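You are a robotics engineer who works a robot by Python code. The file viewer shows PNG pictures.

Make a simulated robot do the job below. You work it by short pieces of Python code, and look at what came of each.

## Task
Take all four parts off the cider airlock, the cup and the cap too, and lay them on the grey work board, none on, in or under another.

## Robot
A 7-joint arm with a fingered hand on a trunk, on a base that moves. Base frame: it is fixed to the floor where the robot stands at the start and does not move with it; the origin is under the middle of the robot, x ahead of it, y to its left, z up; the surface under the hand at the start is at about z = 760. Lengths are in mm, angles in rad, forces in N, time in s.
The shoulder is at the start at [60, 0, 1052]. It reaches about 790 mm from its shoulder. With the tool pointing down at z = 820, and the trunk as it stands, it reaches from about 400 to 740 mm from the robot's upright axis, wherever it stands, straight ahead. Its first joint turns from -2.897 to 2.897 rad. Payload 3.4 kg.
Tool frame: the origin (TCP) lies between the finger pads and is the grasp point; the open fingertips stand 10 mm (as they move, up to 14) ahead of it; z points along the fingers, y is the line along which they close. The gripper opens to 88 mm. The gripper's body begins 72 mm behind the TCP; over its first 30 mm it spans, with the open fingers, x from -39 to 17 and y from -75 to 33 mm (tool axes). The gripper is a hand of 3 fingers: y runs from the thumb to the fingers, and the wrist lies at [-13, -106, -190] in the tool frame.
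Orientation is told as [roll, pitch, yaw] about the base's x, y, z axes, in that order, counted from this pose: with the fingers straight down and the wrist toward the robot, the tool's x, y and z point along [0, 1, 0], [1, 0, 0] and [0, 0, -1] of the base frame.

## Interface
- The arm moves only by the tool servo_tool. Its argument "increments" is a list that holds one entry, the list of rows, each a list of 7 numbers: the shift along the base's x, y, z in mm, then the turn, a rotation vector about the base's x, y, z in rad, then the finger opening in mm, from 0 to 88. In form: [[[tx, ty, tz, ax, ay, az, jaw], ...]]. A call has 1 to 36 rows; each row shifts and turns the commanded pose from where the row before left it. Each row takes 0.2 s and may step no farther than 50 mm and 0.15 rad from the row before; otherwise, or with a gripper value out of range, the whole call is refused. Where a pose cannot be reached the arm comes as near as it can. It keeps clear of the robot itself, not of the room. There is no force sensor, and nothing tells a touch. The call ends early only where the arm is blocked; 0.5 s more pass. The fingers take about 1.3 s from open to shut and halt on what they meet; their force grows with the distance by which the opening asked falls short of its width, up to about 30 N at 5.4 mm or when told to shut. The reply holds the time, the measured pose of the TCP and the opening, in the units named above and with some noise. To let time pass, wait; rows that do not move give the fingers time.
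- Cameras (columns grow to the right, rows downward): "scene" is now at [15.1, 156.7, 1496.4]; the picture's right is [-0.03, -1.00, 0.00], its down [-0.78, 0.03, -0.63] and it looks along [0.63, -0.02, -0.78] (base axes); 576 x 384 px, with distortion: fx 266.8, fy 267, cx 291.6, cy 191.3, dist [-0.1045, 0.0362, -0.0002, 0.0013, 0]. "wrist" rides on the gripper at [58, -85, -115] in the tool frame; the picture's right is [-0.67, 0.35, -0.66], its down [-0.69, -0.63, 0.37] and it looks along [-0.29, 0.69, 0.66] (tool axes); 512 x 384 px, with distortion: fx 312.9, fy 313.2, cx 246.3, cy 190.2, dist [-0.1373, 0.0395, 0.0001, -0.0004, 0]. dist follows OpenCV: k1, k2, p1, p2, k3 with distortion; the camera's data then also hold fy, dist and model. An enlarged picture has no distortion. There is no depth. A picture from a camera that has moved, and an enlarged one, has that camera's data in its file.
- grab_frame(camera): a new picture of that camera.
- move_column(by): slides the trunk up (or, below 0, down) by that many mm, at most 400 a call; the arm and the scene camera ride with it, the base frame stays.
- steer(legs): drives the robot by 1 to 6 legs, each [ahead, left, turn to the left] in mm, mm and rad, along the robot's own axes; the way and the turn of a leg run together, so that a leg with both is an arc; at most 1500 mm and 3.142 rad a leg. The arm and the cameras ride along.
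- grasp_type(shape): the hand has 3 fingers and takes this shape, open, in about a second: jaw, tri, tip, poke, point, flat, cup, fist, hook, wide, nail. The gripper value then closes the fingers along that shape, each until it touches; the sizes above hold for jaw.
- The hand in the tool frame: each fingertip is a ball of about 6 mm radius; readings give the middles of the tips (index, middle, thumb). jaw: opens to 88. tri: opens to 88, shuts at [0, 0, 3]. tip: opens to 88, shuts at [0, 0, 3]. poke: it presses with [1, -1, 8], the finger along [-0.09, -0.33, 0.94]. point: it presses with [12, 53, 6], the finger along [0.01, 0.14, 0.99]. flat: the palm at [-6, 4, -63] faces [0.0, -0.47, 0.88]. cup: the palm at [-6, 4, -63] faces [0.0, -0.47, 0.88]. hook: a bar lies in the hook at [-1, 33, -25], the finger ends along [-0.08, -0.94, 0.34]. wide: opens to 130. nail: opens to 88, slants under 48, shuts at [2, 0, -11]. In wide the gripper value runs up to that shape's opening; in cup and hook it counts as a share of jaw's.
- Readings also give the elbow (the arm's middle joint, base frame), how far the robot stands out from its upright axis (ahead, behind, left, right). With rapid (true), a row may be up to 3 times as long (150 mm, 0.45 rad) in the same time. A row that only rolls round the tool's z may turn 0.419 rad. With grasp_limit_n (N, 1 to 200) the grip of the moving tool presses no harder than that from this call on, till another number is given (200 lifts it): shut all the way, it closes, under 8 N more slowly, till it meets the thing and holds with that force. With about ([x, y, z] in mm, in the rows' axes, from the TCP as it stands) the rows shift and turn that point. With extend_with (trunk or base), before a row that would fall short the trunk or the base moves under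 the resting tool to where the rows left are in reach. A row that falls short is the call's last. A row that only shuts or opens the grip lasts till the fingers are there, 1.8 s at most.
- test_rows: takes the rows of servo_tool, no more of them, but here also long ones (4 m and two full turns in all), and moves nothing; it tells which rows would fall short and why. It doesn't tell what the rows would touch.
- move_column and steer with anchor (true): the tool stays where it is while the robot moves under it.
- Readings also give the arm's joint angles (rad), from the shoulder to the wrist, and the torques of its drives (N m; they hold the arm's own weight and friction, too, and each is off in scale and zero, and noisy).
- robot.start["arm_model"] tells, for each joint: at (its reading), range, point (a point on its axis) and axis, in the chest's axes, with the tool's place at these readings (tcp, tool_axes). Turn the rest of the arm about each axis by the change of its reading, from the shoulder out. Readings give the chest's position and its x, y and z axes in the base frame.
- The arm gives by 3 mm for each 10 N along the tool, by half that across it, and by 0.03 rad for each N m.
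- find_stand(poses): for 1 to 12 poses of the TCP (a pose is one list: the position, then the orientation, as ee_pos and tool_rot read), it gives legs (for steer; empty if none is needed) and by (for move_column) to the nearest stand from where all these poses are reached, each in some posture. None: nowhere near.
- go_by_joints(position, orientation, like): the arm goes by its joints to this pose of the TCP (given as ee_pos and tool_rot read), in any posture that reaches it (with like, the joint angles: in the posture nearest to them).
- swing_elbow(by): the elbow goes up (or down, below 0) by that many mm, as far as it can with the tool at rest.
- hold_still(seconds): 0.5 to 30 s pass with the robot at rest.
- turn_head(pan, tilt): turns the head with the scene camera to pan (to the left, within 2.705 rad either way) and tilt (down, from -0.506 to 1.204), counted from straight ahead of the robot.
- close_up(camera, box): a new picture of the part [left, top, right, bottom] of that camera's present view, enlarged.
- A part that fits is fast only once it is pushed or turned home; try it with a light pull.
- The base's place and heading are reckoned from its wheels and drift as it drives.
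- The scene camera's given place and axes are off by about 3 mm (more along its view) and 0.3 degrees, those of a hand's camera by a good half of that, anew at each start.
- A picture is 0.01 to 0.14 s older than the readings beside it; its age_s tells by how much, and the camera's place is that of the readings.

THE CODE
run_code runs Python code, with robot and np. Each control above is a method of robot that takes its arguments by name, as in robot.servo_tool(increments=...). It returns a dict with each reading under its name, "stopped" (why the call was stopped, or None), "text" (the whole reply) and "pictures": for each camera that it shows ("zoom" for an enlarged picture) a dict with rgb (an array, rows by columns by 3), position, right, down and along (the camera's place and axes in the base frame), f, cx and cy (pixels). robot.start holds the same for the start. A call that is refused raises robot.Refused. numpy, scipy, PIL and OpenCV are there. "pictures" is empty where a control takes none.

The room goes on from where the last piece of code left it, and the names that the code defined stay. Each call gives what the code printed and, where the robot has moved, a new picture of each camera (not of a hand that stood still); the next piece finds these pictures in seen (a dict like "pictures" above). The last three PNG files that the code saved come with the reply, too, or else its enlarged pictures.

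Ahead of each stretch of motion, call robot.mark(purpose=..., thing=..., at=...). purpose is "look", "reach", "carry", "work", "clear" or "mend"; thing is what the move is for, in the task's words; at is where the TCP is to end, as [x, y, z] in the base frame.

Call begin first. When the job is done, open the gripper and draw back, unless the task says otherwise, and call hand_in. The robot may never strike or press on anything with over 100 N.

Request:
begin()

```text
The code runs in /workdir/runs/start0.
time: 0.0
ee_pos: [364.4, 171.6, 1368.1]
tool_rot: [-0.001, 0.0, 0.0]
opening: 87.5
shape: jaw
fingertips: [[5.6, 48.9, 1.7], [-9.3, 50.0, 3.2], [0.2, -49.8, 1.0]]
joint angles: [-0.553, 0.141, 0.171, 0.6, -0.449, 1.852, 0.468]
joint torques: [0.41, -5.75, 0.08, -2.75, -0.15, -0.36, 0.14]
elbow: [117.5, 41.9, 1303.5]
trunk travel left (down, up): [-525.0, 65.0]
robot x, y, heading: [-0.8, 3.3, 0.005]
stands out: [428.0, 266.0, 272.0, 275.0]
chest position: [-1.0, 1.7, 1052.3]
chest axes: [[1.0, 0.0, 0.0005], [0.0, 1.0, -0.0008], [-0.0005, 0.0008, 1.0]]
head pan, tilt: [-0.033, 0.892]
at 0 s; pictures: scene, wrist
```

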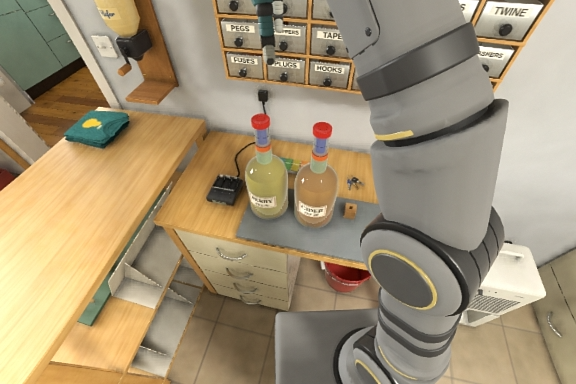

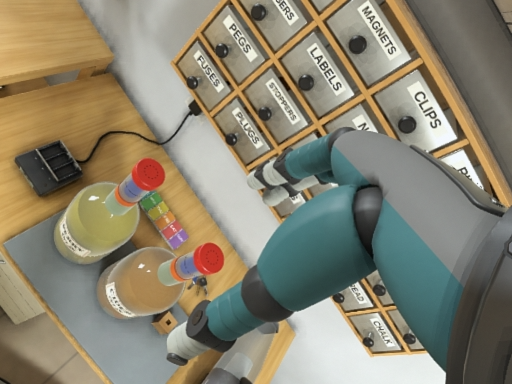

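```python
print(robot.start.keys())
print(robot.start['arm_model'])
for k,v in robot.start['pictures'].items():
    print(k,{a:b for a,b in v.items() if a!='rgb'})
from PIL import Image
r=robot.close_up(camera='scene',box=[230,100,390,260])
z1=r['pictures']['zoom']
print({a:b for a,b in z1.items() if a!='rgb'}, z1['rgb'].shape)
Image.fromarray(z1['rgb']).save('a.png')
r=robot.close_up(camera='scene',box=[285,112,357,176])
z2=r['pictures']['zoom']
Image.fromarray(z2['rgb']).save('b.png')
r=robot.close_up(camera='wrist',box=[145,225,235,305])
z3=r['pictures']['zoom']
Image.fromarray(z3['rgb']).save('c.png')
print(r['text'])
```

```text
dict_keys(['stopped', 'text', 'time', 'ee_pos', 'tool_rot', 'opening', 'shape', 'fingertips', 'joint angles', 'joint torques', 'elbow', 'trunk travel left (down, up)', 'robot x, y, heading', 'stands out', 'chest position', 'chest axes', 'head pan, tilt', 'pictures', 'arm_model'])
{'at': [-0.55362, 0.14224, 0.17087, 0.60057, -0.44907, 1.85179, 0.46792], 'range': [[-2.86234, 2.86234], [-1.46608, 2.05949], [-2.56563, 2.56563], [0.03491, 2.56563], [-2.86234, 2.86234], [-2.00713, 2.00713], [-3.00197, 3.00197]], 'point': [[60.5, -0.7, -153.2], [60.6, -0.8, 0.3], [70.0, 4.9, 77.7], [117.5, 40.9, 253.3], [150.4, 66.7, 349.7], [259.9, 158.0, 505.6], [302.0, 158.1, 449.6]], 'axis': [[-0.0005, 0.0008, -1.0], [-0.5257, 0.8507, 0.001], [0.1211, 0.0737, 0.9899], [-0.6612, 0.7498, 0.0251], [0.5183, 0.4325, 0.7378], [-0.3602, 0.8928, -0.2703], [0.6014, 0.0008, -0.7989]], 'slides': [False, False, False, False, False, False, False], 'tcp': [365.7, 170.9, 315.7], 'tool_axes': [[0.0001, 1.0, 0.0011], [1.0, -0.0001, -0.0005], [-0.0005, 0.0011, -1.0]]}
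scene {'position': array([  15.1,  156.7, 1496.4]), 'right': array([-3.310e-02, -9.995e-01,  8.000e-04]), 'down': array([-0.7779,  0.0253, -0.6279]), 'along': array([ 0.6276, -0.0214, -0.7783]), 'f': 266.8, 'cx': 291.6, 'cy': 191.3, 'fy': 267.0, 'dist': array([-0.1045,  0.0362, -0.0002,  0.0013,  0.    ]), 'model': 'radial', 'age_s': 0.081}
wrist {'position': array([ 278.3,  231.3, 1483.2]), 'right': array([ 0.3478, -0.6702,  0.6556]), 'down': array([-0.6292, -0.6853, -0.3668]), 'along': array([ 0.6951, -0.2849, -0.6601]), 'f': 312.9, 'cx': 246.3, 'cy': 190.2, 'fy': 313.2, 'dist': array([-1.373e-01,  3.950e-02,  1.000e-04, -4.000e-04,  0.000e+00]), 'model': 'radial', 'age_s': 0.087}
{'position': array([  15.1,  156.7, 1496.4]), 'right': array([-3.310e-02, -9.995e-01,  8.000e-04]), 'down': array([-0.7779,  0.0253, -0.6279]), 'along': array([ 0.6276, -0.0214, -0.7783]), 'f': 626.8, 'cx': 243.3, 'cy': 219.4, 'age_s': 0.081} (384, 576, 3)
4.59 times; it has an f, cx and cy of its own
at 0 s; pictures: a.png, b.png, c.png
```

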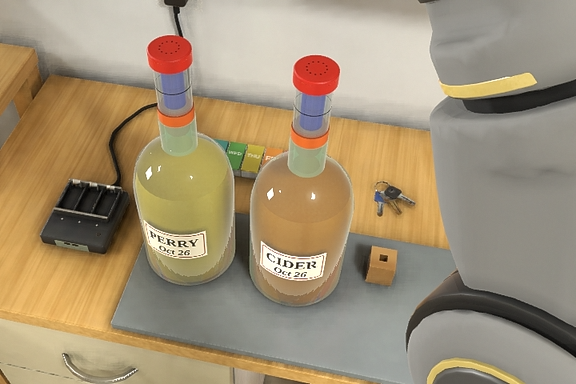

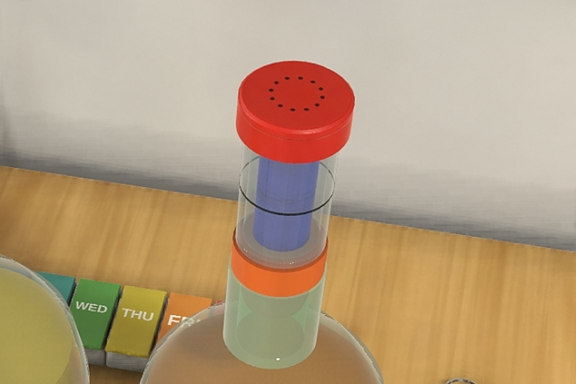

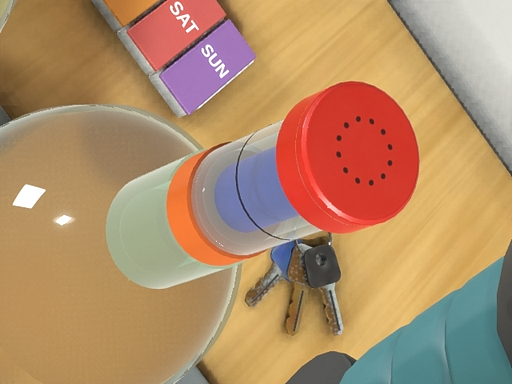

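```python
import cv2
def zoom(cam,box,name=None):
    r=robot.close_up(camera=cam,box=box); z=r['pictures']['zoom']
    if name: Image.fromarray(z['rgb']).save(name)
    return z
z4=zoom('scene',[325,190,385,230],'a.png')
z5=zoom('wrist',[130,295,200,350],'b.png')
z6=zoom('wrist',[0,180,270,384],'c.png')
for z in (z2,z3,z4,z5,z6): print({a:b for a,b in z.items() if a!='rgb'})
```

```text
{'position': array([  15.1,  156.7, 1496.4]), 'right': array([-3.310e-02, -9.995e-01,  8.000e-04]), 'down': array([-0.7779,  0.0253, -0.6279]), 'along': array([ 0.6276, -0.0214, -0.7783]), 'f': 1575.2, 'cx': 112.1, 'cy': 474.3, 'age_s': 0.081}
{'position': array([ 278.3,  231.3, 1483.2]), 'right': array([ 0.3478, -0.6702,  0.6556]), 'down': array([-0.6292, -0.6853, -0.3668]), 'along': array([ 0.6951, -0.2849, -0.6601]), 'f': 1435.3, 'cx': 521.7, 'cy': -159.9, 'age_s': 0.087}
{'position': array([  15.1,  156.7, 1496.4]), 'right': array([-3.310e-02, -9.995e-01,  8.000e-04]), 'down': array([-0.7779,  0.0253, -0.6279]), 'along': array([ 0.6276, -0.0214, -0.7783]), 'f': 2509.6, 'cx': -314.7, 'cy': 13.7, 'age_s': 0.081}
{'position': array([ 278.3,  231.3, 1483.2]), 'right': array([ 0.3478, -0.6702,  0.6556]), 'down': array([-0.6292, -0.6853, -0.3668]), 'along': array([ 0.6951, -0.2849, -0.6601]), 'f': 1941.6, 'cx': 783.0, 'cy': -662.1, 'age_s': 0.087}
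{'position': array([ 278.3,  231.3, 1483.2]), 'right': array([ 0.3478, -0.6702,  0.6556]), 'down': array([-0.6292, -0.6853, -0.3668]), 'along': array([ 0.6951, -0.2849, -0.6601]), 'f': 525.7, 'cx': 467.1, 'cy': 18.5, 'age_s': 0.087}
at 0 s; pictures: a.png, b.png, c.png
```

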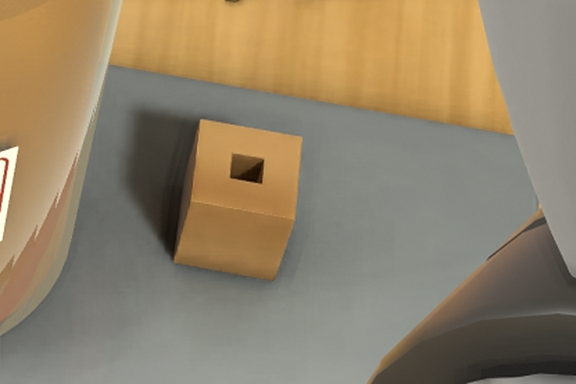

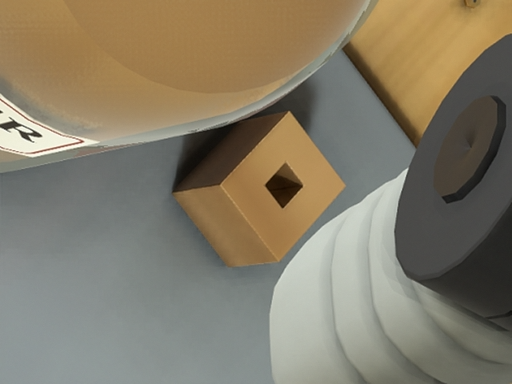

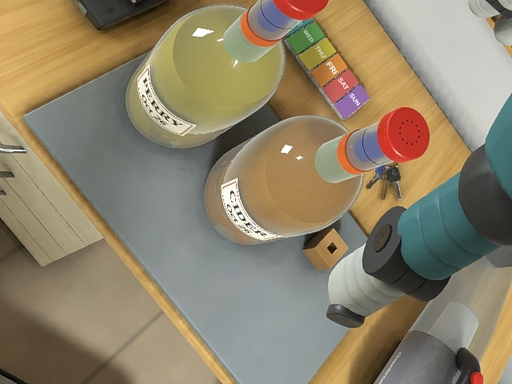

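```python
def ray(p,u,v):
    if 'dist' in p and p.get('dist') is not None:
        K=np.array([[p['f'],0,p['cx']],[0,p.get('fy',p['f']),p['cy']],[0,0,1]])
        xy=cv2.undistortPoints(np.array([[[u,v]]],float),K,np.array(p['dist'],float))[0,0]
    else:
        xy=[(u-p['cx'])/p['f'],(v-p['cy'])/p['f']]
    d=np.array(p['right'])*xy[0]+np.array(p['down'])*xy[1]+np.array(p['along'])
    return np.array(p['position'],float),d/np.linalg.norm(d)
def tri(*obs):
    A=np.zeros((3,3));b=np.zeros(3);R=[]
    for p,u,v in obs:
        o,d=ray(p,u,v);M=np.eye(3)-np.outer(d,d);A+=M;b+=M@o;R.append((o,M))
    X=np.linalg.solve(A,b)
    return X.round(1),[round(float(np.linalg.norm(M@(X-o))),1) for o,M in R]
def onz(p,u,v,z):
    o,d=ray(p,u,v);return (o+d*(z-o[2])/d[2]).round(1)
def proj(p,X):
    X=np.atleast_2d(np.array(X,float))-np.array(p['position'])
    c=np.stack([X@np.array(p['right']),X@np.array(p['down']),X@np.array(p['along'])],1)
    x=c[:,0]/c[:,2];y=c[:,1]/c[:,2]
    if p.get('dist') is not None:
        k1,k2,p1,p2,k3=p['dist'];r2=x*x+y*y;s=1+k1*r2+k2*r2*r2+k3*r2**3
        x,y=x*s+2*p1*x*y+p2*(r2+2*x*x),y*s+p1*(r2+2*y*y)+2*p2*x*y
    return np.stack([p['cx']+p['f']*x,p['cy']+p.get('fy',p['f'])*y],1)
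print('cap top',tri((z2,296.5,94),(z3,364,151)))
print('hole',tri((z4,247,168),(z5,284,185)))
print('blk top corners',tri((z4,200,120),(z5,290,111)),tri((z4,302,137),(z5,346,185)),tri((z4,294,219),(z5,278,261)),tri((z4,191,202),(z5,220,184)))
print('blk bottom',tri((z4,174,262),(z5,173,193)),tri((z4,275,280),(z5,226,266)))
print('board corner',tri((z1,111,324),(z6,24,117)))
s0=robot.start['pictures']['scene'];w0=robot.start['pictures']['wrist']
def big(p,name,s=2):
    Image.fromarray(p['rgb']).resize((p['rgb'].shape[1]*s,p['rgb'].shape[0]*s),Image.LANCZOS).save(name)
big(z2,'a.png');big(z3,'b.png');big(s0,'c.png')
```

```text
cap top (array([ 517.8,   66.5, 1109. ]), [1.0, 1.0])
hole (array([508.9, -54.5, 793.1]), [1.5, 1.5])
blk top corners (array([530.6, -42.2, 792.2]), [1.8, 1.8]) (array([522. , -76.2, 792.3]), [1.6, 1.6]) (array([487.5, -66.8, 792.9]), [1.5, 1.5]) (array([497. , -33.8, 790.8]), [1.7, 1.7])
blk bottom (array([496.4, -33.5, 754.7]), [1.8, 1.8]) (array([487.8, -67.1, 754.1]), [0.9, 0.9])
board corner (array([439.7, 318.6, 753.9]), [1.0, 1.0])
at 0 s; pictures: a.png, b.png, c.png
```

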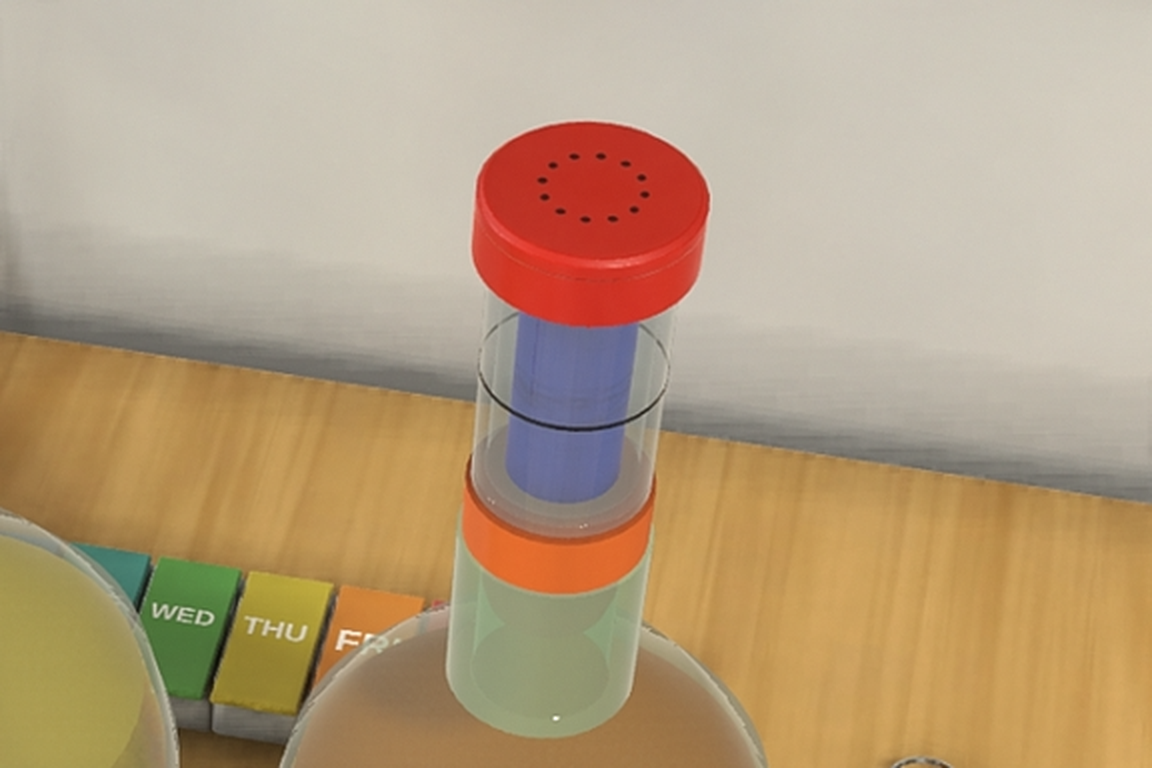

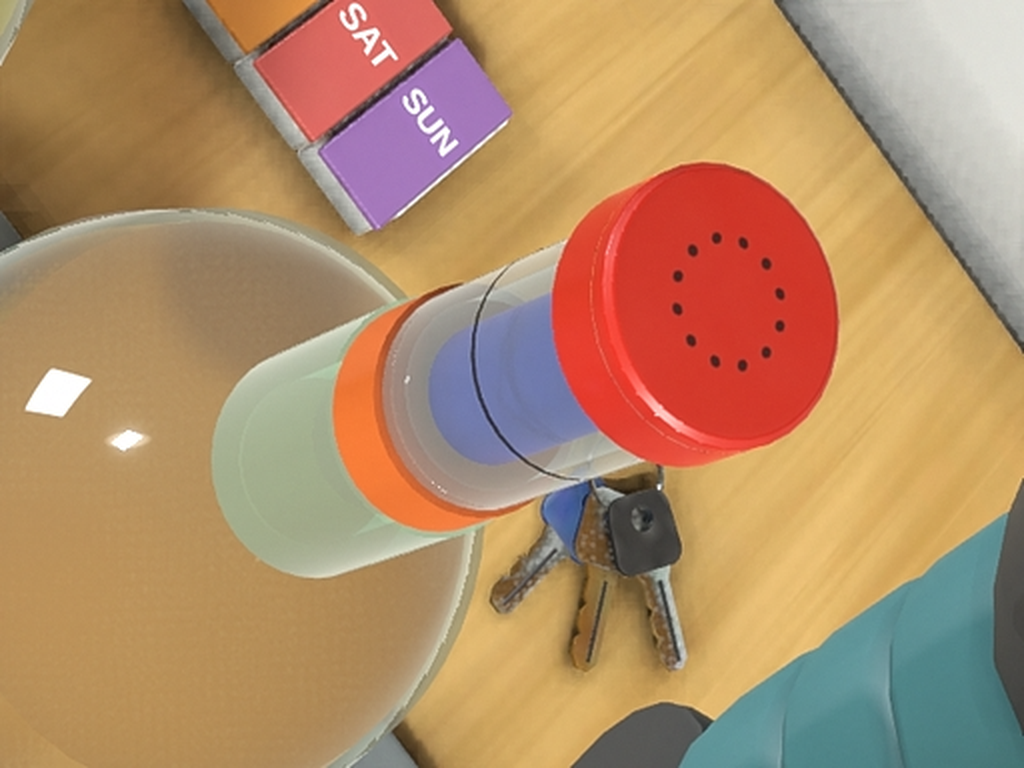

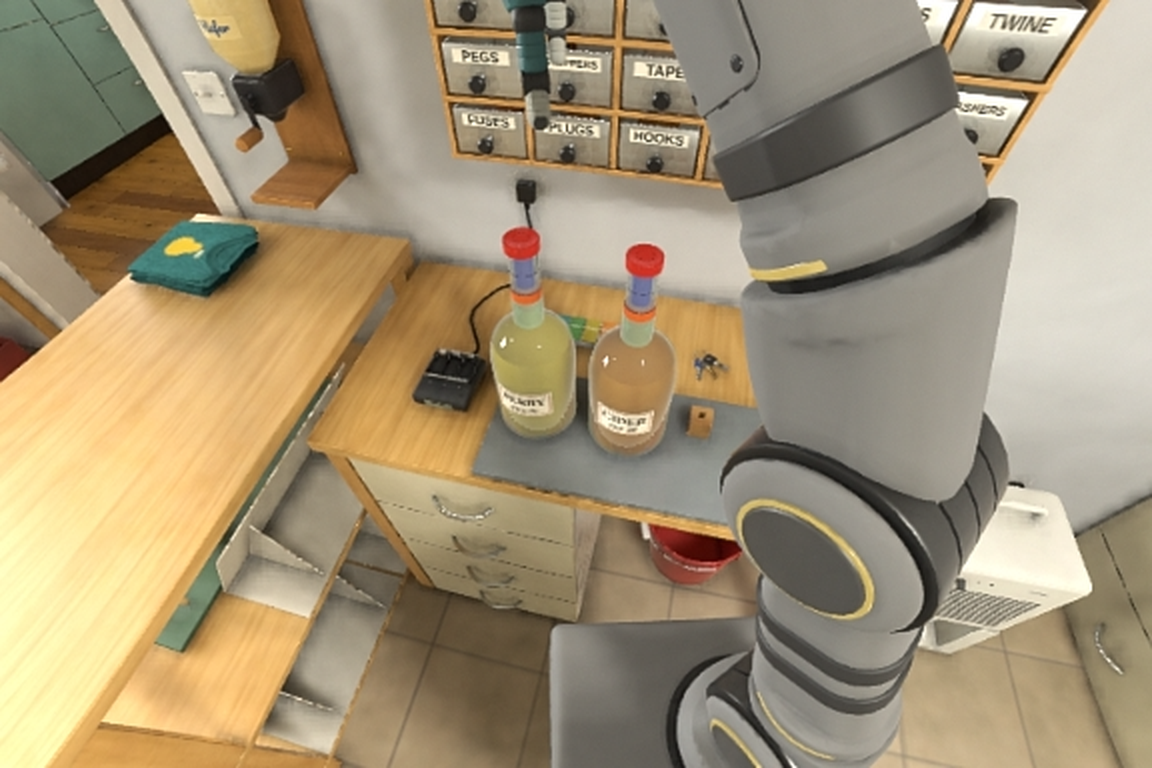

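```python
from scipy.optimize import least_squares
def circ(c,r,n=200):
    t=np.linspace(0,2*np.pi,n);return np.stack([c[0]+r*np.cos(t),c[1]+r*np.sin(t),np.full(n,c[2])],1)
def fitring(p,pts,axis,z0,r0):
    def f(q):
        return [np.hypot(*(onz_(p,u,v,q[0])[:2]-axis))-q[1] for u,v in pts]
    s=least_squares(f,[z0,r0]);return s.x.round(1),np.round(s.fun,1)
def onz_(p,u,v,z):
    o,d=ray(p,u,v);return (o+d*(z-o[2])/d[2])
h=lambda L:[(a/2-.25,b/2-.25) for a,b in L]
axS=onz_(z2,296.5,93.8,1109)[:2]; axW=onz_(z3,364,151,1109)[:2]
print(axS,axW)
print('cap top',fitring(z2,h([(476,190),(593,122),(710,200),(590,268)]),axS,1109,22))
print('cap bottom',fitring(z2,h([(472,245),(500,298),(585,326),(670,305),(703,260)]),axS,1090,22))
print('line',fitring(z2,h([(479,365),(510,410),(575,429),(640,412),(669,375)]),axS,1060,20))
print('bung top',fitring(z2,h([(466,480),(495,523),(560,543),(625,528),(657,488)]),axS,1020,20))
print('bung bottom',fitring(z2,h([(463,530),(490,572),(555,594),(620,577),(650,540)]),axS,1000,20))
print('neck bottom',fitring(z2,h([(446,670),(475,718),(540,737),(605,720),(634,680)]),axS,960,20))
print('cup bottom',fitring(z2,h([(506,465),(525,492),(563,502),(600,494),(619,472)]),axS,1030,12))
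print('W cap bottom',fitring(z3,h([(568,240),(553,310),(580,400),(630,450),(690,466)]),axW,1090,22))
print('W line',fitring(z3,h([(505,272),(474,330),(480,400),(520,455),(580,479)]),axW,1060,22))
print('W bung top',fitring(z3,h([(440,292),(395,335),(381,390),(400,460),(450,503),(500,511)]),axW,1020,22))
print('W bung bottom',fitring(z3,h([(365,330),(333,400),(350,475),(400,522),(445,532)]),axW,1000,22))
print('W neck bottom',fitring(z3,h([(240,385),(212,455),(235,530),(280,568),(320,578)]),axW,960,22))
print('W cup bottom',fitring(z3,h([(450,338),(429,385),(445,435),(490,463)]),axW,1030,12))
```

```text
[516.9511259   67.34153579] [518.33260061  65.44916181]
cap top (array([1107.7,   22.9]), array([ 0.,  0., -0.,  0.]))
cap bottom (array([1093.6,   23. ]), array([-0.1,  0.2,  0.1, -0.4,  0.2]))
line (array([1064.1,   19.6]), array([-0. ,  0.1,  0.1, -0.4,  0.1]))
bung top (array([1033. ,   20.6]), array([-0. ,  0.2,  0. , -0.3,  0.1]))
bung bottom (array([1018.1,   20.5]), array([-0.2,  0. ,  0.2, -0.3,  0.3]))
neck bottom (array([973.8,  21.6]), array([-0.1,  0.4, -0.1, -0.3,  0.1]))
cup bottom (array([1036.8,   12.2]), array([-0. ,  0.2, -0.1, -0.1,  0. ]))
W cap bottom (array([1093.8,   23.1]), array([ 0.4,  0.1, -0.2, -0.2, -0.1]))
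W line (array([1063.2,   19.5]), array([ 0. ,  0.2,  0.1, -0.3,  0. ]))
W bung top (array([1033.7,   19.9]), array([ 0.1,  0. ,  0.1,  0.1, -0.3,  0. ]))
W bung bottom (array([1017.8,   20.5]), array([-0.2,  0.1, -0. , -0.1,  0.2]))
W neck bottom (array([974. ,  21.5]), array([-0.3,  0.2, -0.1, -0.1,  0.3]))
W cup bottom (array([1036.9,   12.3]), array([ 0.1,  0.2, -0.2, -0.2]))
at 0 s; pictures: none, as the robot has not moved
```

```python
for nm,(u,v) in dict(FL=(24,117),front1=(120,245),front2=(236,383),right1=(310,382),right2=(345,335),back1=(145,56),back2=(352,212),back3=(368,238)).items():
    print(nm,onz(z6,u,v,754))
print('back',onz(z4,110,66,754),onz(z4,510,133,754))
print('front',onz(z1,112,326,754),onz(z1,405,377,754))
za=zoom('scene',[225,100,295,164],'a.png'); zb=zoom('wrist',[105,145,185,220],'b.png')
zc=zoom('wrist',[150,290,330,384],'c.png')
print('cab corner',tri((s0,226,78),(w0,172,63)))
print('knob plugs',tri((s0,284,77),(w0,231,139)), 'stoppers',tri((s0,283,46),(w0,265,113)))
```

```text
FL [439.9 317.6 754. ]
front1 [391.6 151.1 754. ]
front2 [342.5 -50.9 754. ]
right1 [ 380.9 -135.7  754. ]
right2 [ 444.5 -151.1  754. ]
back1 [571.3 282.8 754. ]
back2 [579.2 -72.  754. ]
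back3 [ 563.8 -114.8  754. ]
back [583.5 -21.6 754. ] [ 547.9 -163.7  754. ]
front [436.3 317.9 754. ] [351.  -59.8 754. ]
cab corner (array([ 778.5,  327.7, 1100.8]), [1.3, 1.3])
knob plugs (array([ 709. ,  154.4, 1134.7]), [0.0, 0.0]) stoppers (array([ 716.2,  154.5, 1216.6]), [1.3, 1.3])
at 0 s; pictures: a.png, b.png, c.png
```

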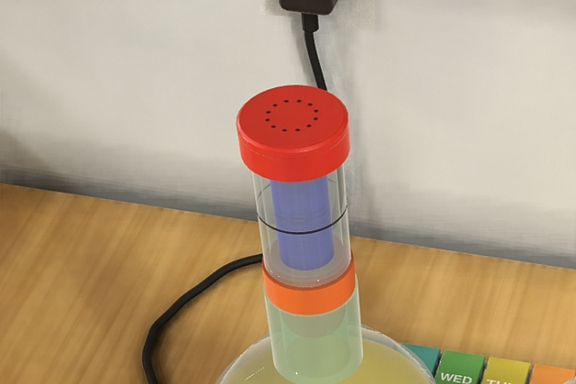

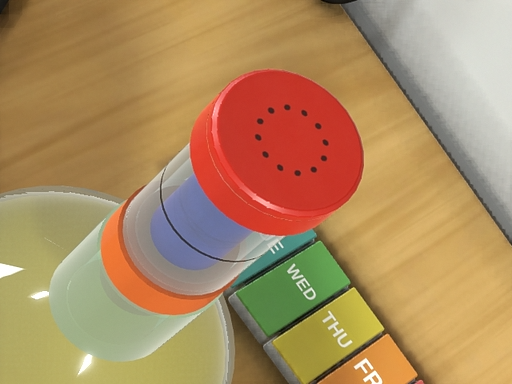

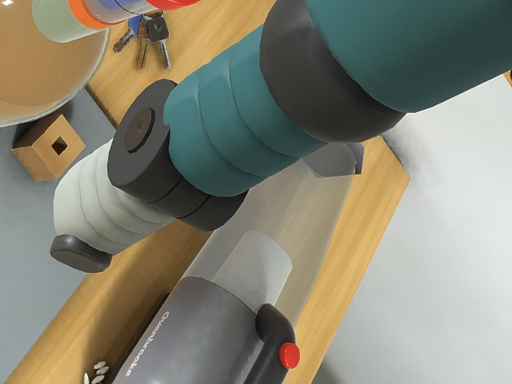

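```python
from scipy.spatial.transform import Rotation as Rot, Slerp
from scipy.interpolate import PchipInterpolator, CubicSpline
R0=np.array([[0,1,0],[1,0,0],[0,0,-1.]]).T
def RM(rpy): return Rot.from_euler('xyz',rpy).as_matrix()@R0
def RPY(R): return Rot.from_matrix(R@R0.T).as_euler('xyz')
cmd=dict(p=np.array([364.4,171.6,1368.1]),R=RM([0,0,0]),g=88.)
def P(t,d): return np.array([440,318])+t*np.array([-0.255,-0.967])+d*np.array([0.967,-0.255])
def plan(wps,v=35,w=0.11,blend=25,start=None,ramp=2.0,nmin=2):
    """wps: list of (p,R or None,g or None); smooth rows along a corner-rounded polyline"""
    s=start or cmd
    Ps=[np.array(s['p'],float)];Rs=[s['R']];G=[s['g']]
    for p,R,g in wps:
        Ps.append(Ps[-1] if p is None else np.array(p,float));Rs.append(Rs[-1] if R is None else R);G.append(G[-1] if g is None else g)
    rot=Rot.from_matrix(np.array(Rs))
    L=[max(np.linalg.norm(Ps[i+1]-Ps[i])/v,(rot[i+1]*rot[i].inv()).magnitude()/w,1e-3) for i in range(len(Ps)-1)]
    S=np.r_[0,np.cumsum(L)];T=S[-1]
    sl=Slerp(S,rot);Pa=np.array(Ps)
    def pos(x):
        q=np.array([np.interp(x,S,Pa[:,k]) for k in range(3)])
        for i in range(1,len(S)-1):
            b=min(blend/v,L[i-1]/2,L[i]/2)
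            if abs(x-S[i])<b:
                a=np.array([np.interp(S[i]-b,S,Pa[:,k]) for k in range(3)]);c=np.array([np.interp(S[i]+b,S,Pa[:,k]) for k in range(3)])
                u=(x-S[i]+b)/(2*b);q=(1-u)**2*a+2*u*(1-u)*Pa[i]+u*u*c
        return q
    n=max(nmin,int(np.ceil(T+min(ramp,T))))
    tt=(np.arange(n)+.5);vel=np.minimum(1,np.minimum(tt,n-tt)/ramp);xs=np.minimum(np.cumsum(vel)/vel.sum()*T,T)
    rows=[];pp=Ps[0];rr=rot[0]
    for x in xs:
        q=pos(x);r=sl(x);rows.append([*(q-pp),*(r*rr.inv()).as_rotvec(),float(np.interp(x,S,G))]);pp=q;rr=r
    return [[float(a) for a in r] for r in rows],dict(p=Ps[-1],R=Rs[-1],g=G[-1])
def show(r):
    print({k:r.get(k) for k in ('stopped','time','ee_pos','tool_rot','opening','joint angles','joint torques','elbow','chest position','fingertips')})
def run(rows,end,**kw):
    global last
    for i in range(0,len(rows),36):
        r=robot.servo_tool(increments=[rows[i:i+36]],**kw);last=r
        if r['stopped']: print('STOPPED',r['text']);return r
    cmd.update(end);show(r);return r
def go(wps,kw={},**k):
    rows,end=plan(wps,**k);return run(rows,end,**kw)
def grip(g,**kw):
    return run([[0,0,0,0,0,0,g]],dict(g=g),**kw)
def test(wps,**k):
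    rows,end=plan(wps,**k);print(len(rows),robot.test_rows(increments=[rows[:36]])['text'])
def testl(wps):
    rows=[];p=cmd['p'];R=cmd['R']
    for q,Q in wps:
        rows.append([*map(float,np.array(q)-p),*map(float,Rot.from_matrix(Q@R.T).as_rotvec()),60.]);p=np.array(q,float);R=Q
    print(robot.test_rows(increments=[rows])['text'])
I=RM([0,0,0])
for t,d in [(415,190),(415,110),(415,45),(340,80),(300,40)]:
    q=P(t,d);print(t,d,q)
    testl([([518,66,1150],I),([518,66,1103],I),([518,66,1140],I),([q[0],q[1],1080],I),([q[0],q[1],765],I)])
```

```text
415 190 [ 517.905 -131.755]
every row is in reach
fingertips at the last pose, as now bent (base frame): [[567.0, -126.0, 762.0], [568.0, -140.0, 761.0], [468.0, -131.0, 763.0]]
415 110 [ 440.545 -111.355]
every row is in reach
fingertips at the last pose, as now bent (base frame): [[490.0, -106.0, 762.0], [491.0, -120.0, 761.0], [391.0, -111.0, 763.0]]
415 45 [377.69 -94.78]
every row is in reach
fingertips at the last pose, as now bent (base frame): [[427.0, -89.0, 762.0], [428.0, -103.0, 761.0], [328.0, -94.0, 763.0]]
340 80 [430.66 -31.18]
every row is in reach
fingertips at the last pose, as now bent (base frame): [[480.0, -26.0, 762.0], [481.0, -40.0, 761.0], [381.0, -31.0, 763.0]]
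300 40 [402.18  17.7 ]
every row is in reach
fingertips at the last pose, as now bent (base frame): [[452.0, 23.0, 762.0], [453.0, 9.0, 761.0], [353.0, 18.0, 763.0]]
at 0 s; pictures: scene, wrist
```

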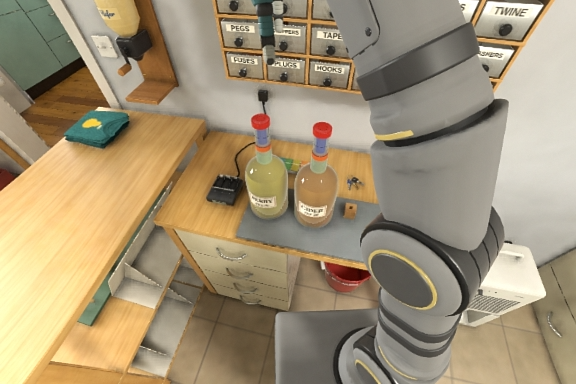

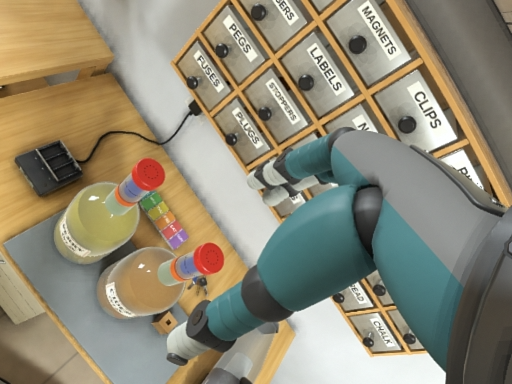

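```python
robot.mark(purpose='reach',thing='cap of the cider airlock',at=[518,67,1103])
go([([518,67,1185],I,72),([518,67,1135],I,68)],v=42,blend=40)
```

```text
{'stopped': None, 'time': 3.5, 'ee_pos': [517.8, 67.3, 1135.5], 'tool_rot': [-0.003, -0.002, 0.0], 'opening': 69.3, 'joint angles': [-0.239, 0.044, -0.091, 1.592, -0.113, 0.869, 0.194], 'joint torques': [0.69, -7.29, -0.14, -4.76, 0.05, -0.41, 0.07], 'elbow': [103.0, 8.4, 1312.3], 'chest position': [-0.8, 1.5, 1052.3], 'fingertips': [[5.1, 38.8, 3.4], [-8.4, 39.6, 3.2], [-0.6, -40.4, 2.8]]}
at 4 s; pictures: scene, wrist
```

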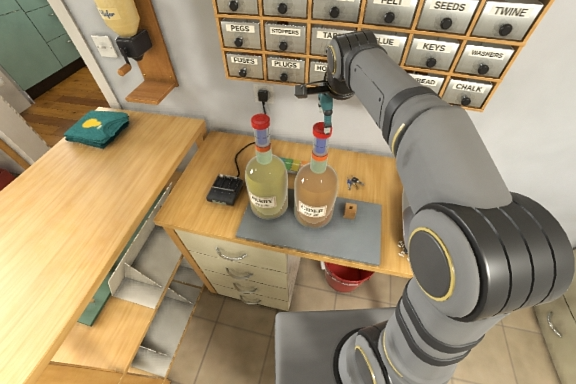

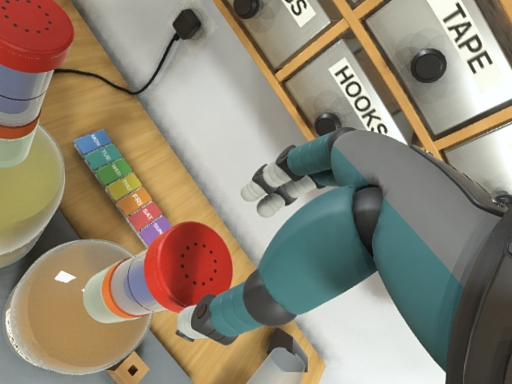

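```python
w1=seen['wrist'];s1=seen['scene']
z7=zoom('wrist',[70,200,260,350],'a.png')
z8=zoom('scene',[300,180,420,280],'b.png')
def holes(z,box):
    im=z['rgb'].astype(int);x0,y0,x1,y1=box
    sub=im[y0:y1,x0:x1]
    m=(sub[...,0]<95).astype(np.uint8)
    n,lab,st,ce=cv2.connectedComponentsWithStats(m)
    return [(ce[i]+[x0,y0],st[i,4]) for i in range(1,n) if 3<st[i,4]<200]
print(z7['position'])
```

```text
[ 432.5  124.9 1251.3]
at 4 s; pictures: a.png, b.png
```

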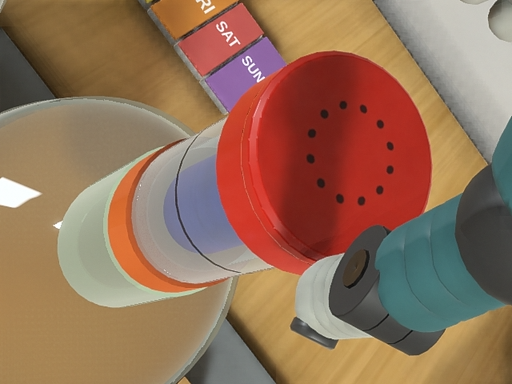

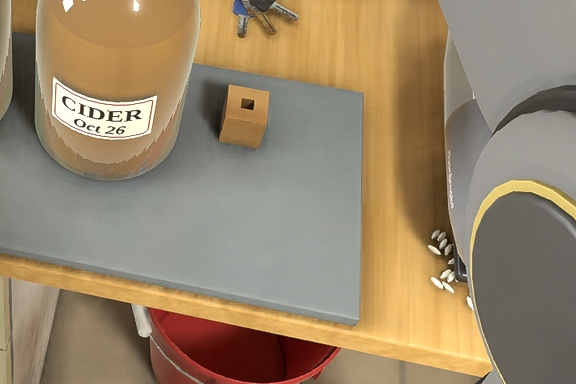

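```python
H=holes(z7,[300,95,402,210]);print(len(H));c7=np.mean([a for a,b in H],0);print(c7)
H3=holes(z3,[330,110,400,192]);c3=np.mean([a for a,b in H3],0);print(len(H3),c3)
print(tri((z7,*c7),(z3,*c3)),tri((z7,*c7),(z2,296.5,93.8)),tri((z7,*c7),(z3,*c3),(z2,296.5,93.8)))
for z in (1105,1109,1113):
    pts=np.array([onz_(z7,*a,z) for a,b in H]);c=pts.mean(0)
    p3=np.array([onz_(z3,*a,z) for a,b in H3]);c_=p3.mean(0)
    print(z,c.round(1),np.linalg.norm(pts-c,axis=1).mean().round(2),c_.round(1),np.linalg.norm(p3-c_,axis=1).mean().round(2))
for zz in (755,760):
    print(zz,onz(z8,363,93,zz),onz(z8,358,320,zz),onz(z8,0,247,zz))
```

```text
12
[350.83029583 152.28996997]
12 [364.08819444 150.33680556]
(array([ 485.9,   87.7, 1159.6]), [0.3, 0.3]) (array([ 513.6,   67.9, 1111.7]), [0.1, 0.1]) (array([ 515.5,   67.2, 1110.7]), [1.2, 1.7, 0.7])
1105 [ 517.8   64.9 1105. ] 11.25 [ 521.2   63.7 1105. ] 10.45
1109 [ 515.4   66.6 1109. ] 10.94 [ 518.6   65.5 1109. ] 10.34
1113 [ 513.1   68.2 1113. ] 10.63 [ 516.1   67.3 1113. ] 10.23
755 [ 543.4 -172.7  755. ] [ 325.8 -114.8  755. ] [398.  164.1 755. ]
760 [ 539.8 -170.5  760. ] [ 323.8 -113.   760. ] [395.4 164.1 760. ]
at 4 s; pictures: none, as the robot has not moved
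```

```python
z9=zoom('wrist',[90,330,170,384],'a.png')
z10=zoom('wrist',[0,0,100,75],'b.png')
z11=zoom('wrist',[60,120,200,255],'c.png')
H2=holes(z2,[262,72,330,116]);print(len(H2))
for z in (1109,1115,1121):
    pts=np.array([onz_(z2,*a,z) for a,b in H2]);c=pts.mean(0)
    print(z,c.round(1),np.linalg.norm(pts-c,axis=1).mean().round(2))
```

```text
9
1109 [ 518.1   66.6 1109. ] 10.09
1115 [ 510.3   68.  1115. ] 9.93
1121 [ 502.5   69.4 1121. ] 9.78
at 4 s; pictures: a.png, b.png, c.png
```

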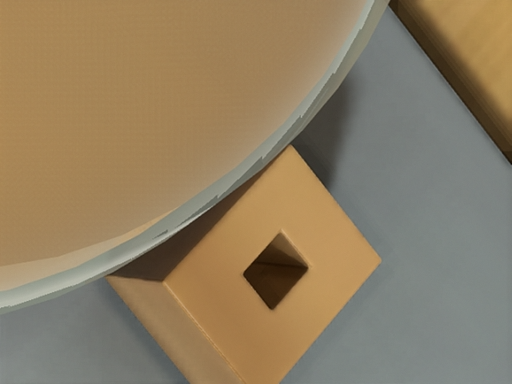

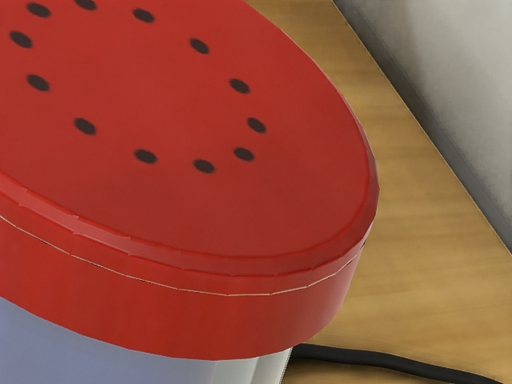

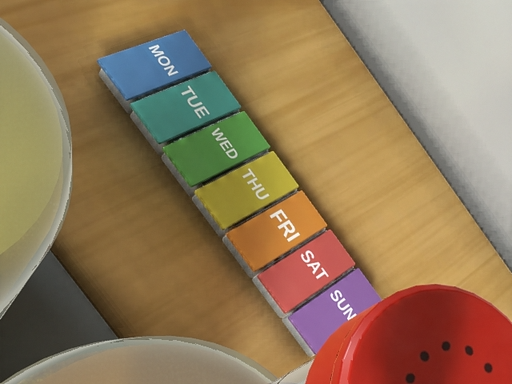

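```python
def blobs(z,box,thr=110,amin=3,amax=600):
    im=z['rgb'].astype(float);x0,y0,x1,y1=box
    sub=im[y0:y1,x0:x1,0]
    bg=cv2.medianBlur(z['rgb'][...,0].copy(),31)[y0:y1,x0:x1].astype(float)
    m=(sub<0.72*bg).astype(np.uint8)
    n,lab,st,ce=cv2.connectedComponentsWithStats(m)
    return [ce[i]+[x0,y0] for i in range(1,n) if amin<=st[i,4]<amax]
B={'c':[(z7,'w1',blobs(z7,[300,95,402,210])),(z3,'w0',blobs(z3,[330,110,400,192])),(z2,'s',blobs(z2,[262,72,330,116]))],
   'p':[(z10,'w1',[b for b in blobs(z10,[0,0,280,180]) if b[1]>8]),(zb,'w0',blobs(zb,[250,100,335,180])),(za,'s',blobs(za,[262,95,325,137]))]}
print({k:[len(o[2]) for o in v] for k,v in B.items()})
PT=[[(z4,'s',200,120),(z5,'w0',290,111),(z9,'w1',290,144)],
    [(z4,'s',302,137),(z5,'w0',346,185),(z9,'w1',381,260)],
    [(z4,'s',191,202),(z5,'w0',220,184),(z9,'w1',164,281)],
    [(z4,'s',232,153),(z5,'w0',285,162),(z9,'w1',281,230)],
    [(z4,'s',264,157),(z5,'w0',303,186),(z9,'w1',309,267)],
    [(z4,'s',262,185),(z5,'w0',282,209),(z9,'w1',272,310)],
    [(z4,'s',230,180),(z5,'w0',264,185),(z9,'w1',243,274)],
    [(z4,'s',174,262),(z5,'w0',173,193)],[(z4,'s',275,280),(z5,'w0',226,266)],
    [(z1,'s',111,324),(z6,'w0',24,117)]]
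def adj(p,d):
    q=dict(p);Rc=np.stack([p['right'],p['down'],p['along']],1)
    q['position']=np.array(p['position'])+Rc@d[:3];R2=Rc@Rot.from_rotvec(d[3:6]).as_matrix()
    q['right'],q['down'],q['along']=R2.T;return q
def res(x):
    dw,ds,n0,n1=x[:6],x[6:12],x[12:18],x[18:24];D={'w0':dw+n0,'w1':dw+n1,'s':ds}
    out=[dw[:3]/[1.2,1.2,2],dw[3:]/0.002,ds[:3]/[2,2,4],ds[3:]/0.0035,n0[:3]/.4,n0[3:]/.001,n1[:3]/.4,n1[3:]/.001]
    for k,o in (('c',24),('p',28)):
        c=x[o:o+3];ph=x[o+3];t=ph+np.arange(12)*np.pi/6
        X=c+x[32]*np.stack([np.cos(t),np.sin(t),0*t],1)
        for z,key,bl in B[k]:
            uv=proj(adj(z,D[key]),X)
            for b in bl:
                e=uv-b;out.append(e[np.argmin((e**2).sum(1))]/0.5)
    for i,ob in enumerate(PT):
        X=x[33+3*i:36+3*i]
        for z,key,u,v in ob: out.append((proj(adj(z,D[key]),X)[0]-[u,v])/1.5)
    return np.concatenate(out)
def ringinit(z,bl,zz):
    pts=np.array([onz_(z,*b,zz) for b in bl]);c=pts.mean(0);a=np.arctan2(*(pts-c)[:,1::-1].T)
    return np.angle(np.exp(12j*a).mean())/12
# stage 1: centres only
x0=np.zeros(33+3*len(PT))
pc=tri((zb,*np.mean(B['p'][1][2],0)),(za,*np.mean(B['p'][2][2],0)))[0];print(pc)
x0[24:28]=[515,67,1111,ringinit(z7,B['c'][0][2],1111)];x0[28:32]=[*pc,ringinit(zb,B['p'][1][2],pc[2])];x0[32]=10.3
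for i,ob in enumerate(PT): x0[33+3*i:36+3*i]=tri(*[(z,u,v) for z,k,u,v in ob[:2]])[0]
# fix correspondences per picture by angle about the ring's own centre
def order(z,bl,zz,ph):
    pts=np.array([onz_(z,*b,zz) for b in bl])[:,:2]
    A=np.c_[2*pts,np.ones(len(pts))];c=np.linalg.lstsq(A,(pts**2).sum(1),rcond=None)[0][:2]
    a=np.arctan2(pts[:,1]-c[1],pts[:,0]-c[0]);return np.round((a-ph)/(np.pi/6)).astype(int)%12
IDX={k:[order(z,bl,1111,x0[o+3]) for z,key,bl in B[k]] for k,o in (('c',24),('p',28))}
def res(x):
    dw,ds,n0,n1=x[:6],x[6:12],x[12:18],x[18:24];D={'w0':dw+n0,'w1':dw+n1,'s':ds}
    out=[dw[:3]/[1.2,1.2,2],dw[3:]/0.002,ds[:3]/[2,2,4],ds[3:]/0.0035,n0[:3]/.4,n0[3:]/.001,n1[:3]/.4,n1[3:]/.001]
    for k,o in (('c',24),('p',28)):
        c=x[o:o+3];ph=x[o+3];t=ph+np.arange(12)*np.pi/6
        X=c+x[32]*np.stack([np.cos(t),np.sin(t),0*t],1)
        for (z,key,bl),ix in zip(B[k],IDX[k]):
            out.append(((proj(adj(z,D[key]),X)[ix]-np.array(bl))/0.5).ravel())
    for i,ob in enumerate(PT):
        X=x[33+3*i:36+3*i]
        for z,key,u,v in ob: out.append((proj(adj(z,D[key]),X)[0]-[u,v])/1.5)
    return np.concatenate(out)
s=least_squares(res,x0,x_scale='jac');x=s.x
sd=np.sqrt(np.diag(np.linalg.inv(s.jac.T@s.jac)))
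np.set_printoptions(suppress=True,precision=4,linewidth=150)
print(s.cost,len(s.fun));print('dw',x[:6],'ds',x[6:12]);print(x[12:24]);print('cider',x[24:28],sd[24:27],'perry',x[28:32],x[32]);print(x[33:].reshape(-1,3).round(1),sd[33:36])
```

```text
{'c': [12, 12, 12], 'p': [11, 12, 12]}
[ 557.5  214.5 1107.7]
17.86997680009859 220
dw [-0.2282  0.8908 -0.0509 -0.0017 -0.0029  0.0016] ds [-1.3145 -2.1881  0.4289  0.002  -0.0006 -0.0021]
[-0.2438  0.3009 -0.1388 -0.0008 -0.0003  0.      0.2184 -0.2019  0.1368  0.0004 -0.0005  0.0004]
cider [ 507.1665   71.6405 1121.1754   -0.254 ] [1.5936 1.2381 1.613 ] perry [ 544.2682  214.9688 1121.0378   -0.2527] 9.919471230472826
[[518.7 -33.3 814.5]
 [510.  -66.1 815.1]
 [486.1 -25.4 813.4]
 [504.4 -41.8 814.6]
 [501.4 -51.5 815.8]
 [491.7 -49.8 813.7]
 [494.3 -39.7 813.5]
 [485.8 -25.2 777.8]
 [477.2 -57.6 777.4]
 [431.9 316.3 774.4]] [1.8801 1.6812 2.9043]
at 4 s; pictures: none, as the robot has not moved
```

```python
DW=x[:6].copy();DS=x[6:12].copy()
def cw(z): return adj(z,DW)
def cs(z): return adj(z,DS)
def overlay(z,items,name,s=2):
    im=cv2.resize(z['rgb'],None,fx=s,fy=s,interpolation=cv2.INTER_CUBIC).copy()
    for X,col in items:
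        uv=(proj(z,X)+.5)*s-.5
        for a in uv:
            if np.all(np.abs(a)<1e4): cv2.circle(im,(int(round(a[0])),int(round(a[1]))),1,col,-1)
    Image.fromarray(im).save(name)
def ball(z,c,r=6):
    d=np.array(c)-z['position'];d/=np.linalg.norm(d);a=np.cross(d,[0,0,1.]);a/=np.linalg.norm(a);b=np.cross(d,a)
    t=np.linspace(0,2*np.pi,40)[:,None];return c+r*(np.cos(t)*a+np.sin(t)*b)
def tips(r=None):
    r=r or last;return np.array(r['ee_pos'])+np.array(r['fingertips'])@RM(r['tool_rot']).T
zs=zoom('scene',[290,95,360,175]);zw=zoom('wrist',[130,160,320,360])
C=np.array([507.2,71.6,1121.2])
for z,n in ((cs(zs),'a.png'),(cw(zw),'b.png')):
    overlay(z,[(ball(z,t),(0,255,0)) for t in tips()]+[(circ(C-[0,0,1.3],22.2,60),(255,255,0)),(circ(C-[0,0,15],22.2,60),(255,255,0)),(circ(C-[0,0,73.3],19.8,60),(0,255,255)),(circ(C-[0,0,88],19.8,60),(0,255,255))],n)
```

```text
at 4 s; pictures: a.png, b.png
```

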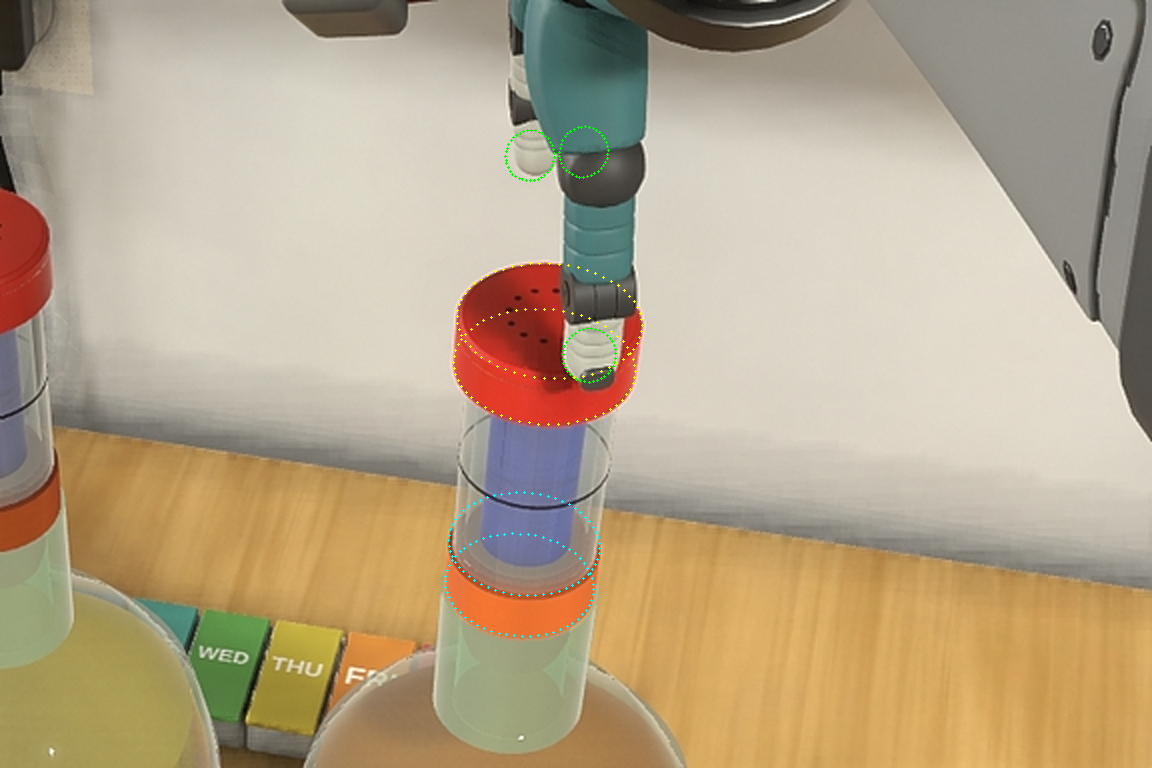

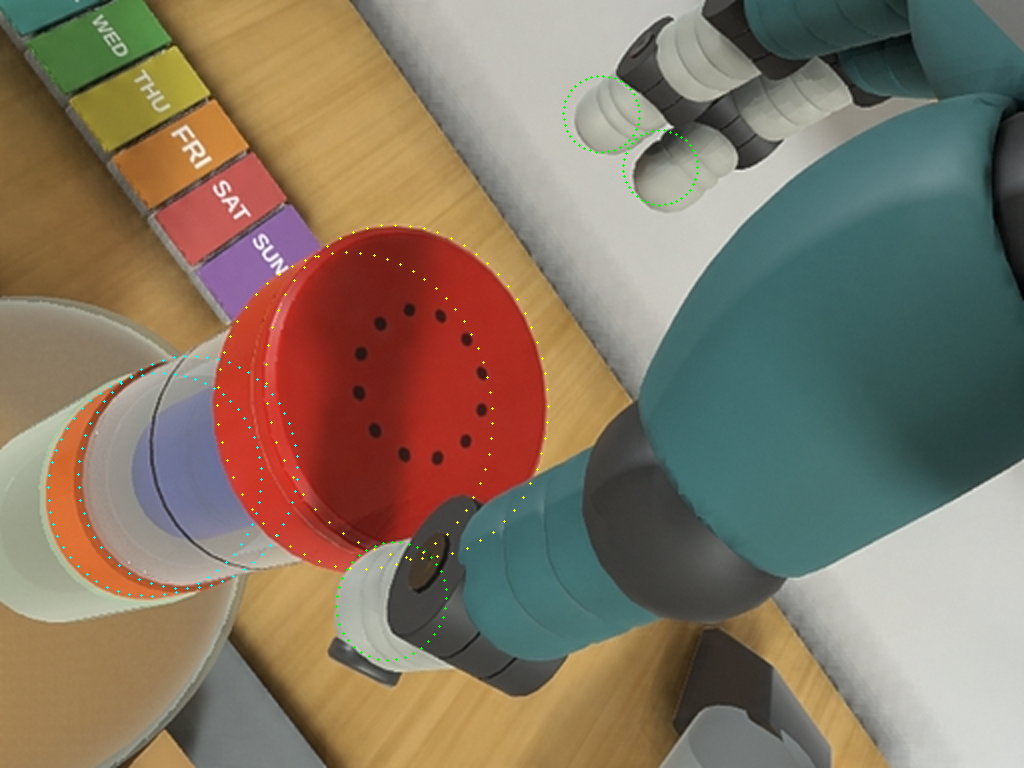

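```python
robot.mark(purpose='reach',thing='cap of the cider airlock',at=[507.4,72.7,1116.5])
go([([508,72.5,1130],I,66),([507.4,72.7,1116.5],I,60)],v=12,blend=6,ramp=1.5)
grip(0,grasp_limit_n=22)
print(tips())
```

```text
{'stopped': None, 'time': 4.9, 'ee_pos': [508.7, 74.4, 1115.2], 'tool_rot': [-0.003, -0.002, 0.0], 'opening': 56.1, 'joint angles': [-0.251, 0.003, -0.079, 1.698, -0.145, 0.806, 0.239], 'joint torques': [0.48, -6.34, -0.05, -4.83, -0.02, -0.35, 0.12], 'elbow': [95.3, 7.0, 1313.1], 'chest position': [-0.8, 1.6, 1052.3], 'fingertips': [[5.3, 33.9, 2.9], [-9.2, 35.6, 2.5], [-0.9, -33.6, 1.9]]}
{'stopped': None, 'time': 6.4, 'ee_pos': [508.9, 74.2, 1114.9], 'tool_rot': [-0.003, -0.002, 0.0], 'opening': 36.6, 'joint angles': [-0.251, 0.003, -0.079, 1.7, -0.145, 0.805, 0.239], 'joint torques': [0.2, -7.43, 0.13, -4.88, -0.04, -0.43, 0.13], 'elbow': [95.3, 6.5, 1312.1], 'chest position': [-0.7, 1.5, 1052.3], 'fingertips': [[4.9, 25.3, 3.4], [-10.0, 25.2, 3.3], [0.2, -23.7, 2.1]]}
[[ 534.2068   79.0898 1111.5359]
 [ 534.1065   64.1901 1111.6804]
 [ 485.2042   74.3937 1112.752 ]]
at 6 s; pictures: scene, wrist
```

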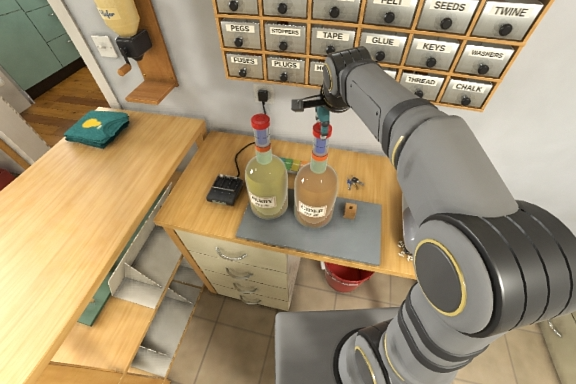

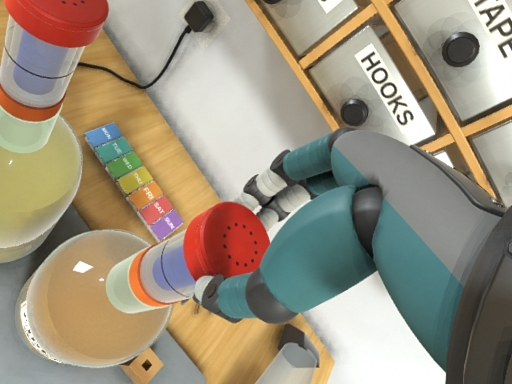

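```python
zs=zoom('scene',[290,100,355,170]);zw=zoom('wrist',[140,160,320,330])
for z,n in ((cs(zs),'a.png'),(cw(zw),'b.png')):
    overlay(z,[(ball(z,t),(0,255,0)) for t in tips()]+[(circ(C-[0,0,1.3],22.2,60),(255,255,0)),(circ(C-[0,0,15],22.2,60),(255,255,0)),(circ(C-[0,0,73.3],19.8,60),(0,255,255)),(circ(C-[0,0,88],19.8,60),(0,255,255))],n)
```

```text
at 6 s; pictures: a.png, b.png
```

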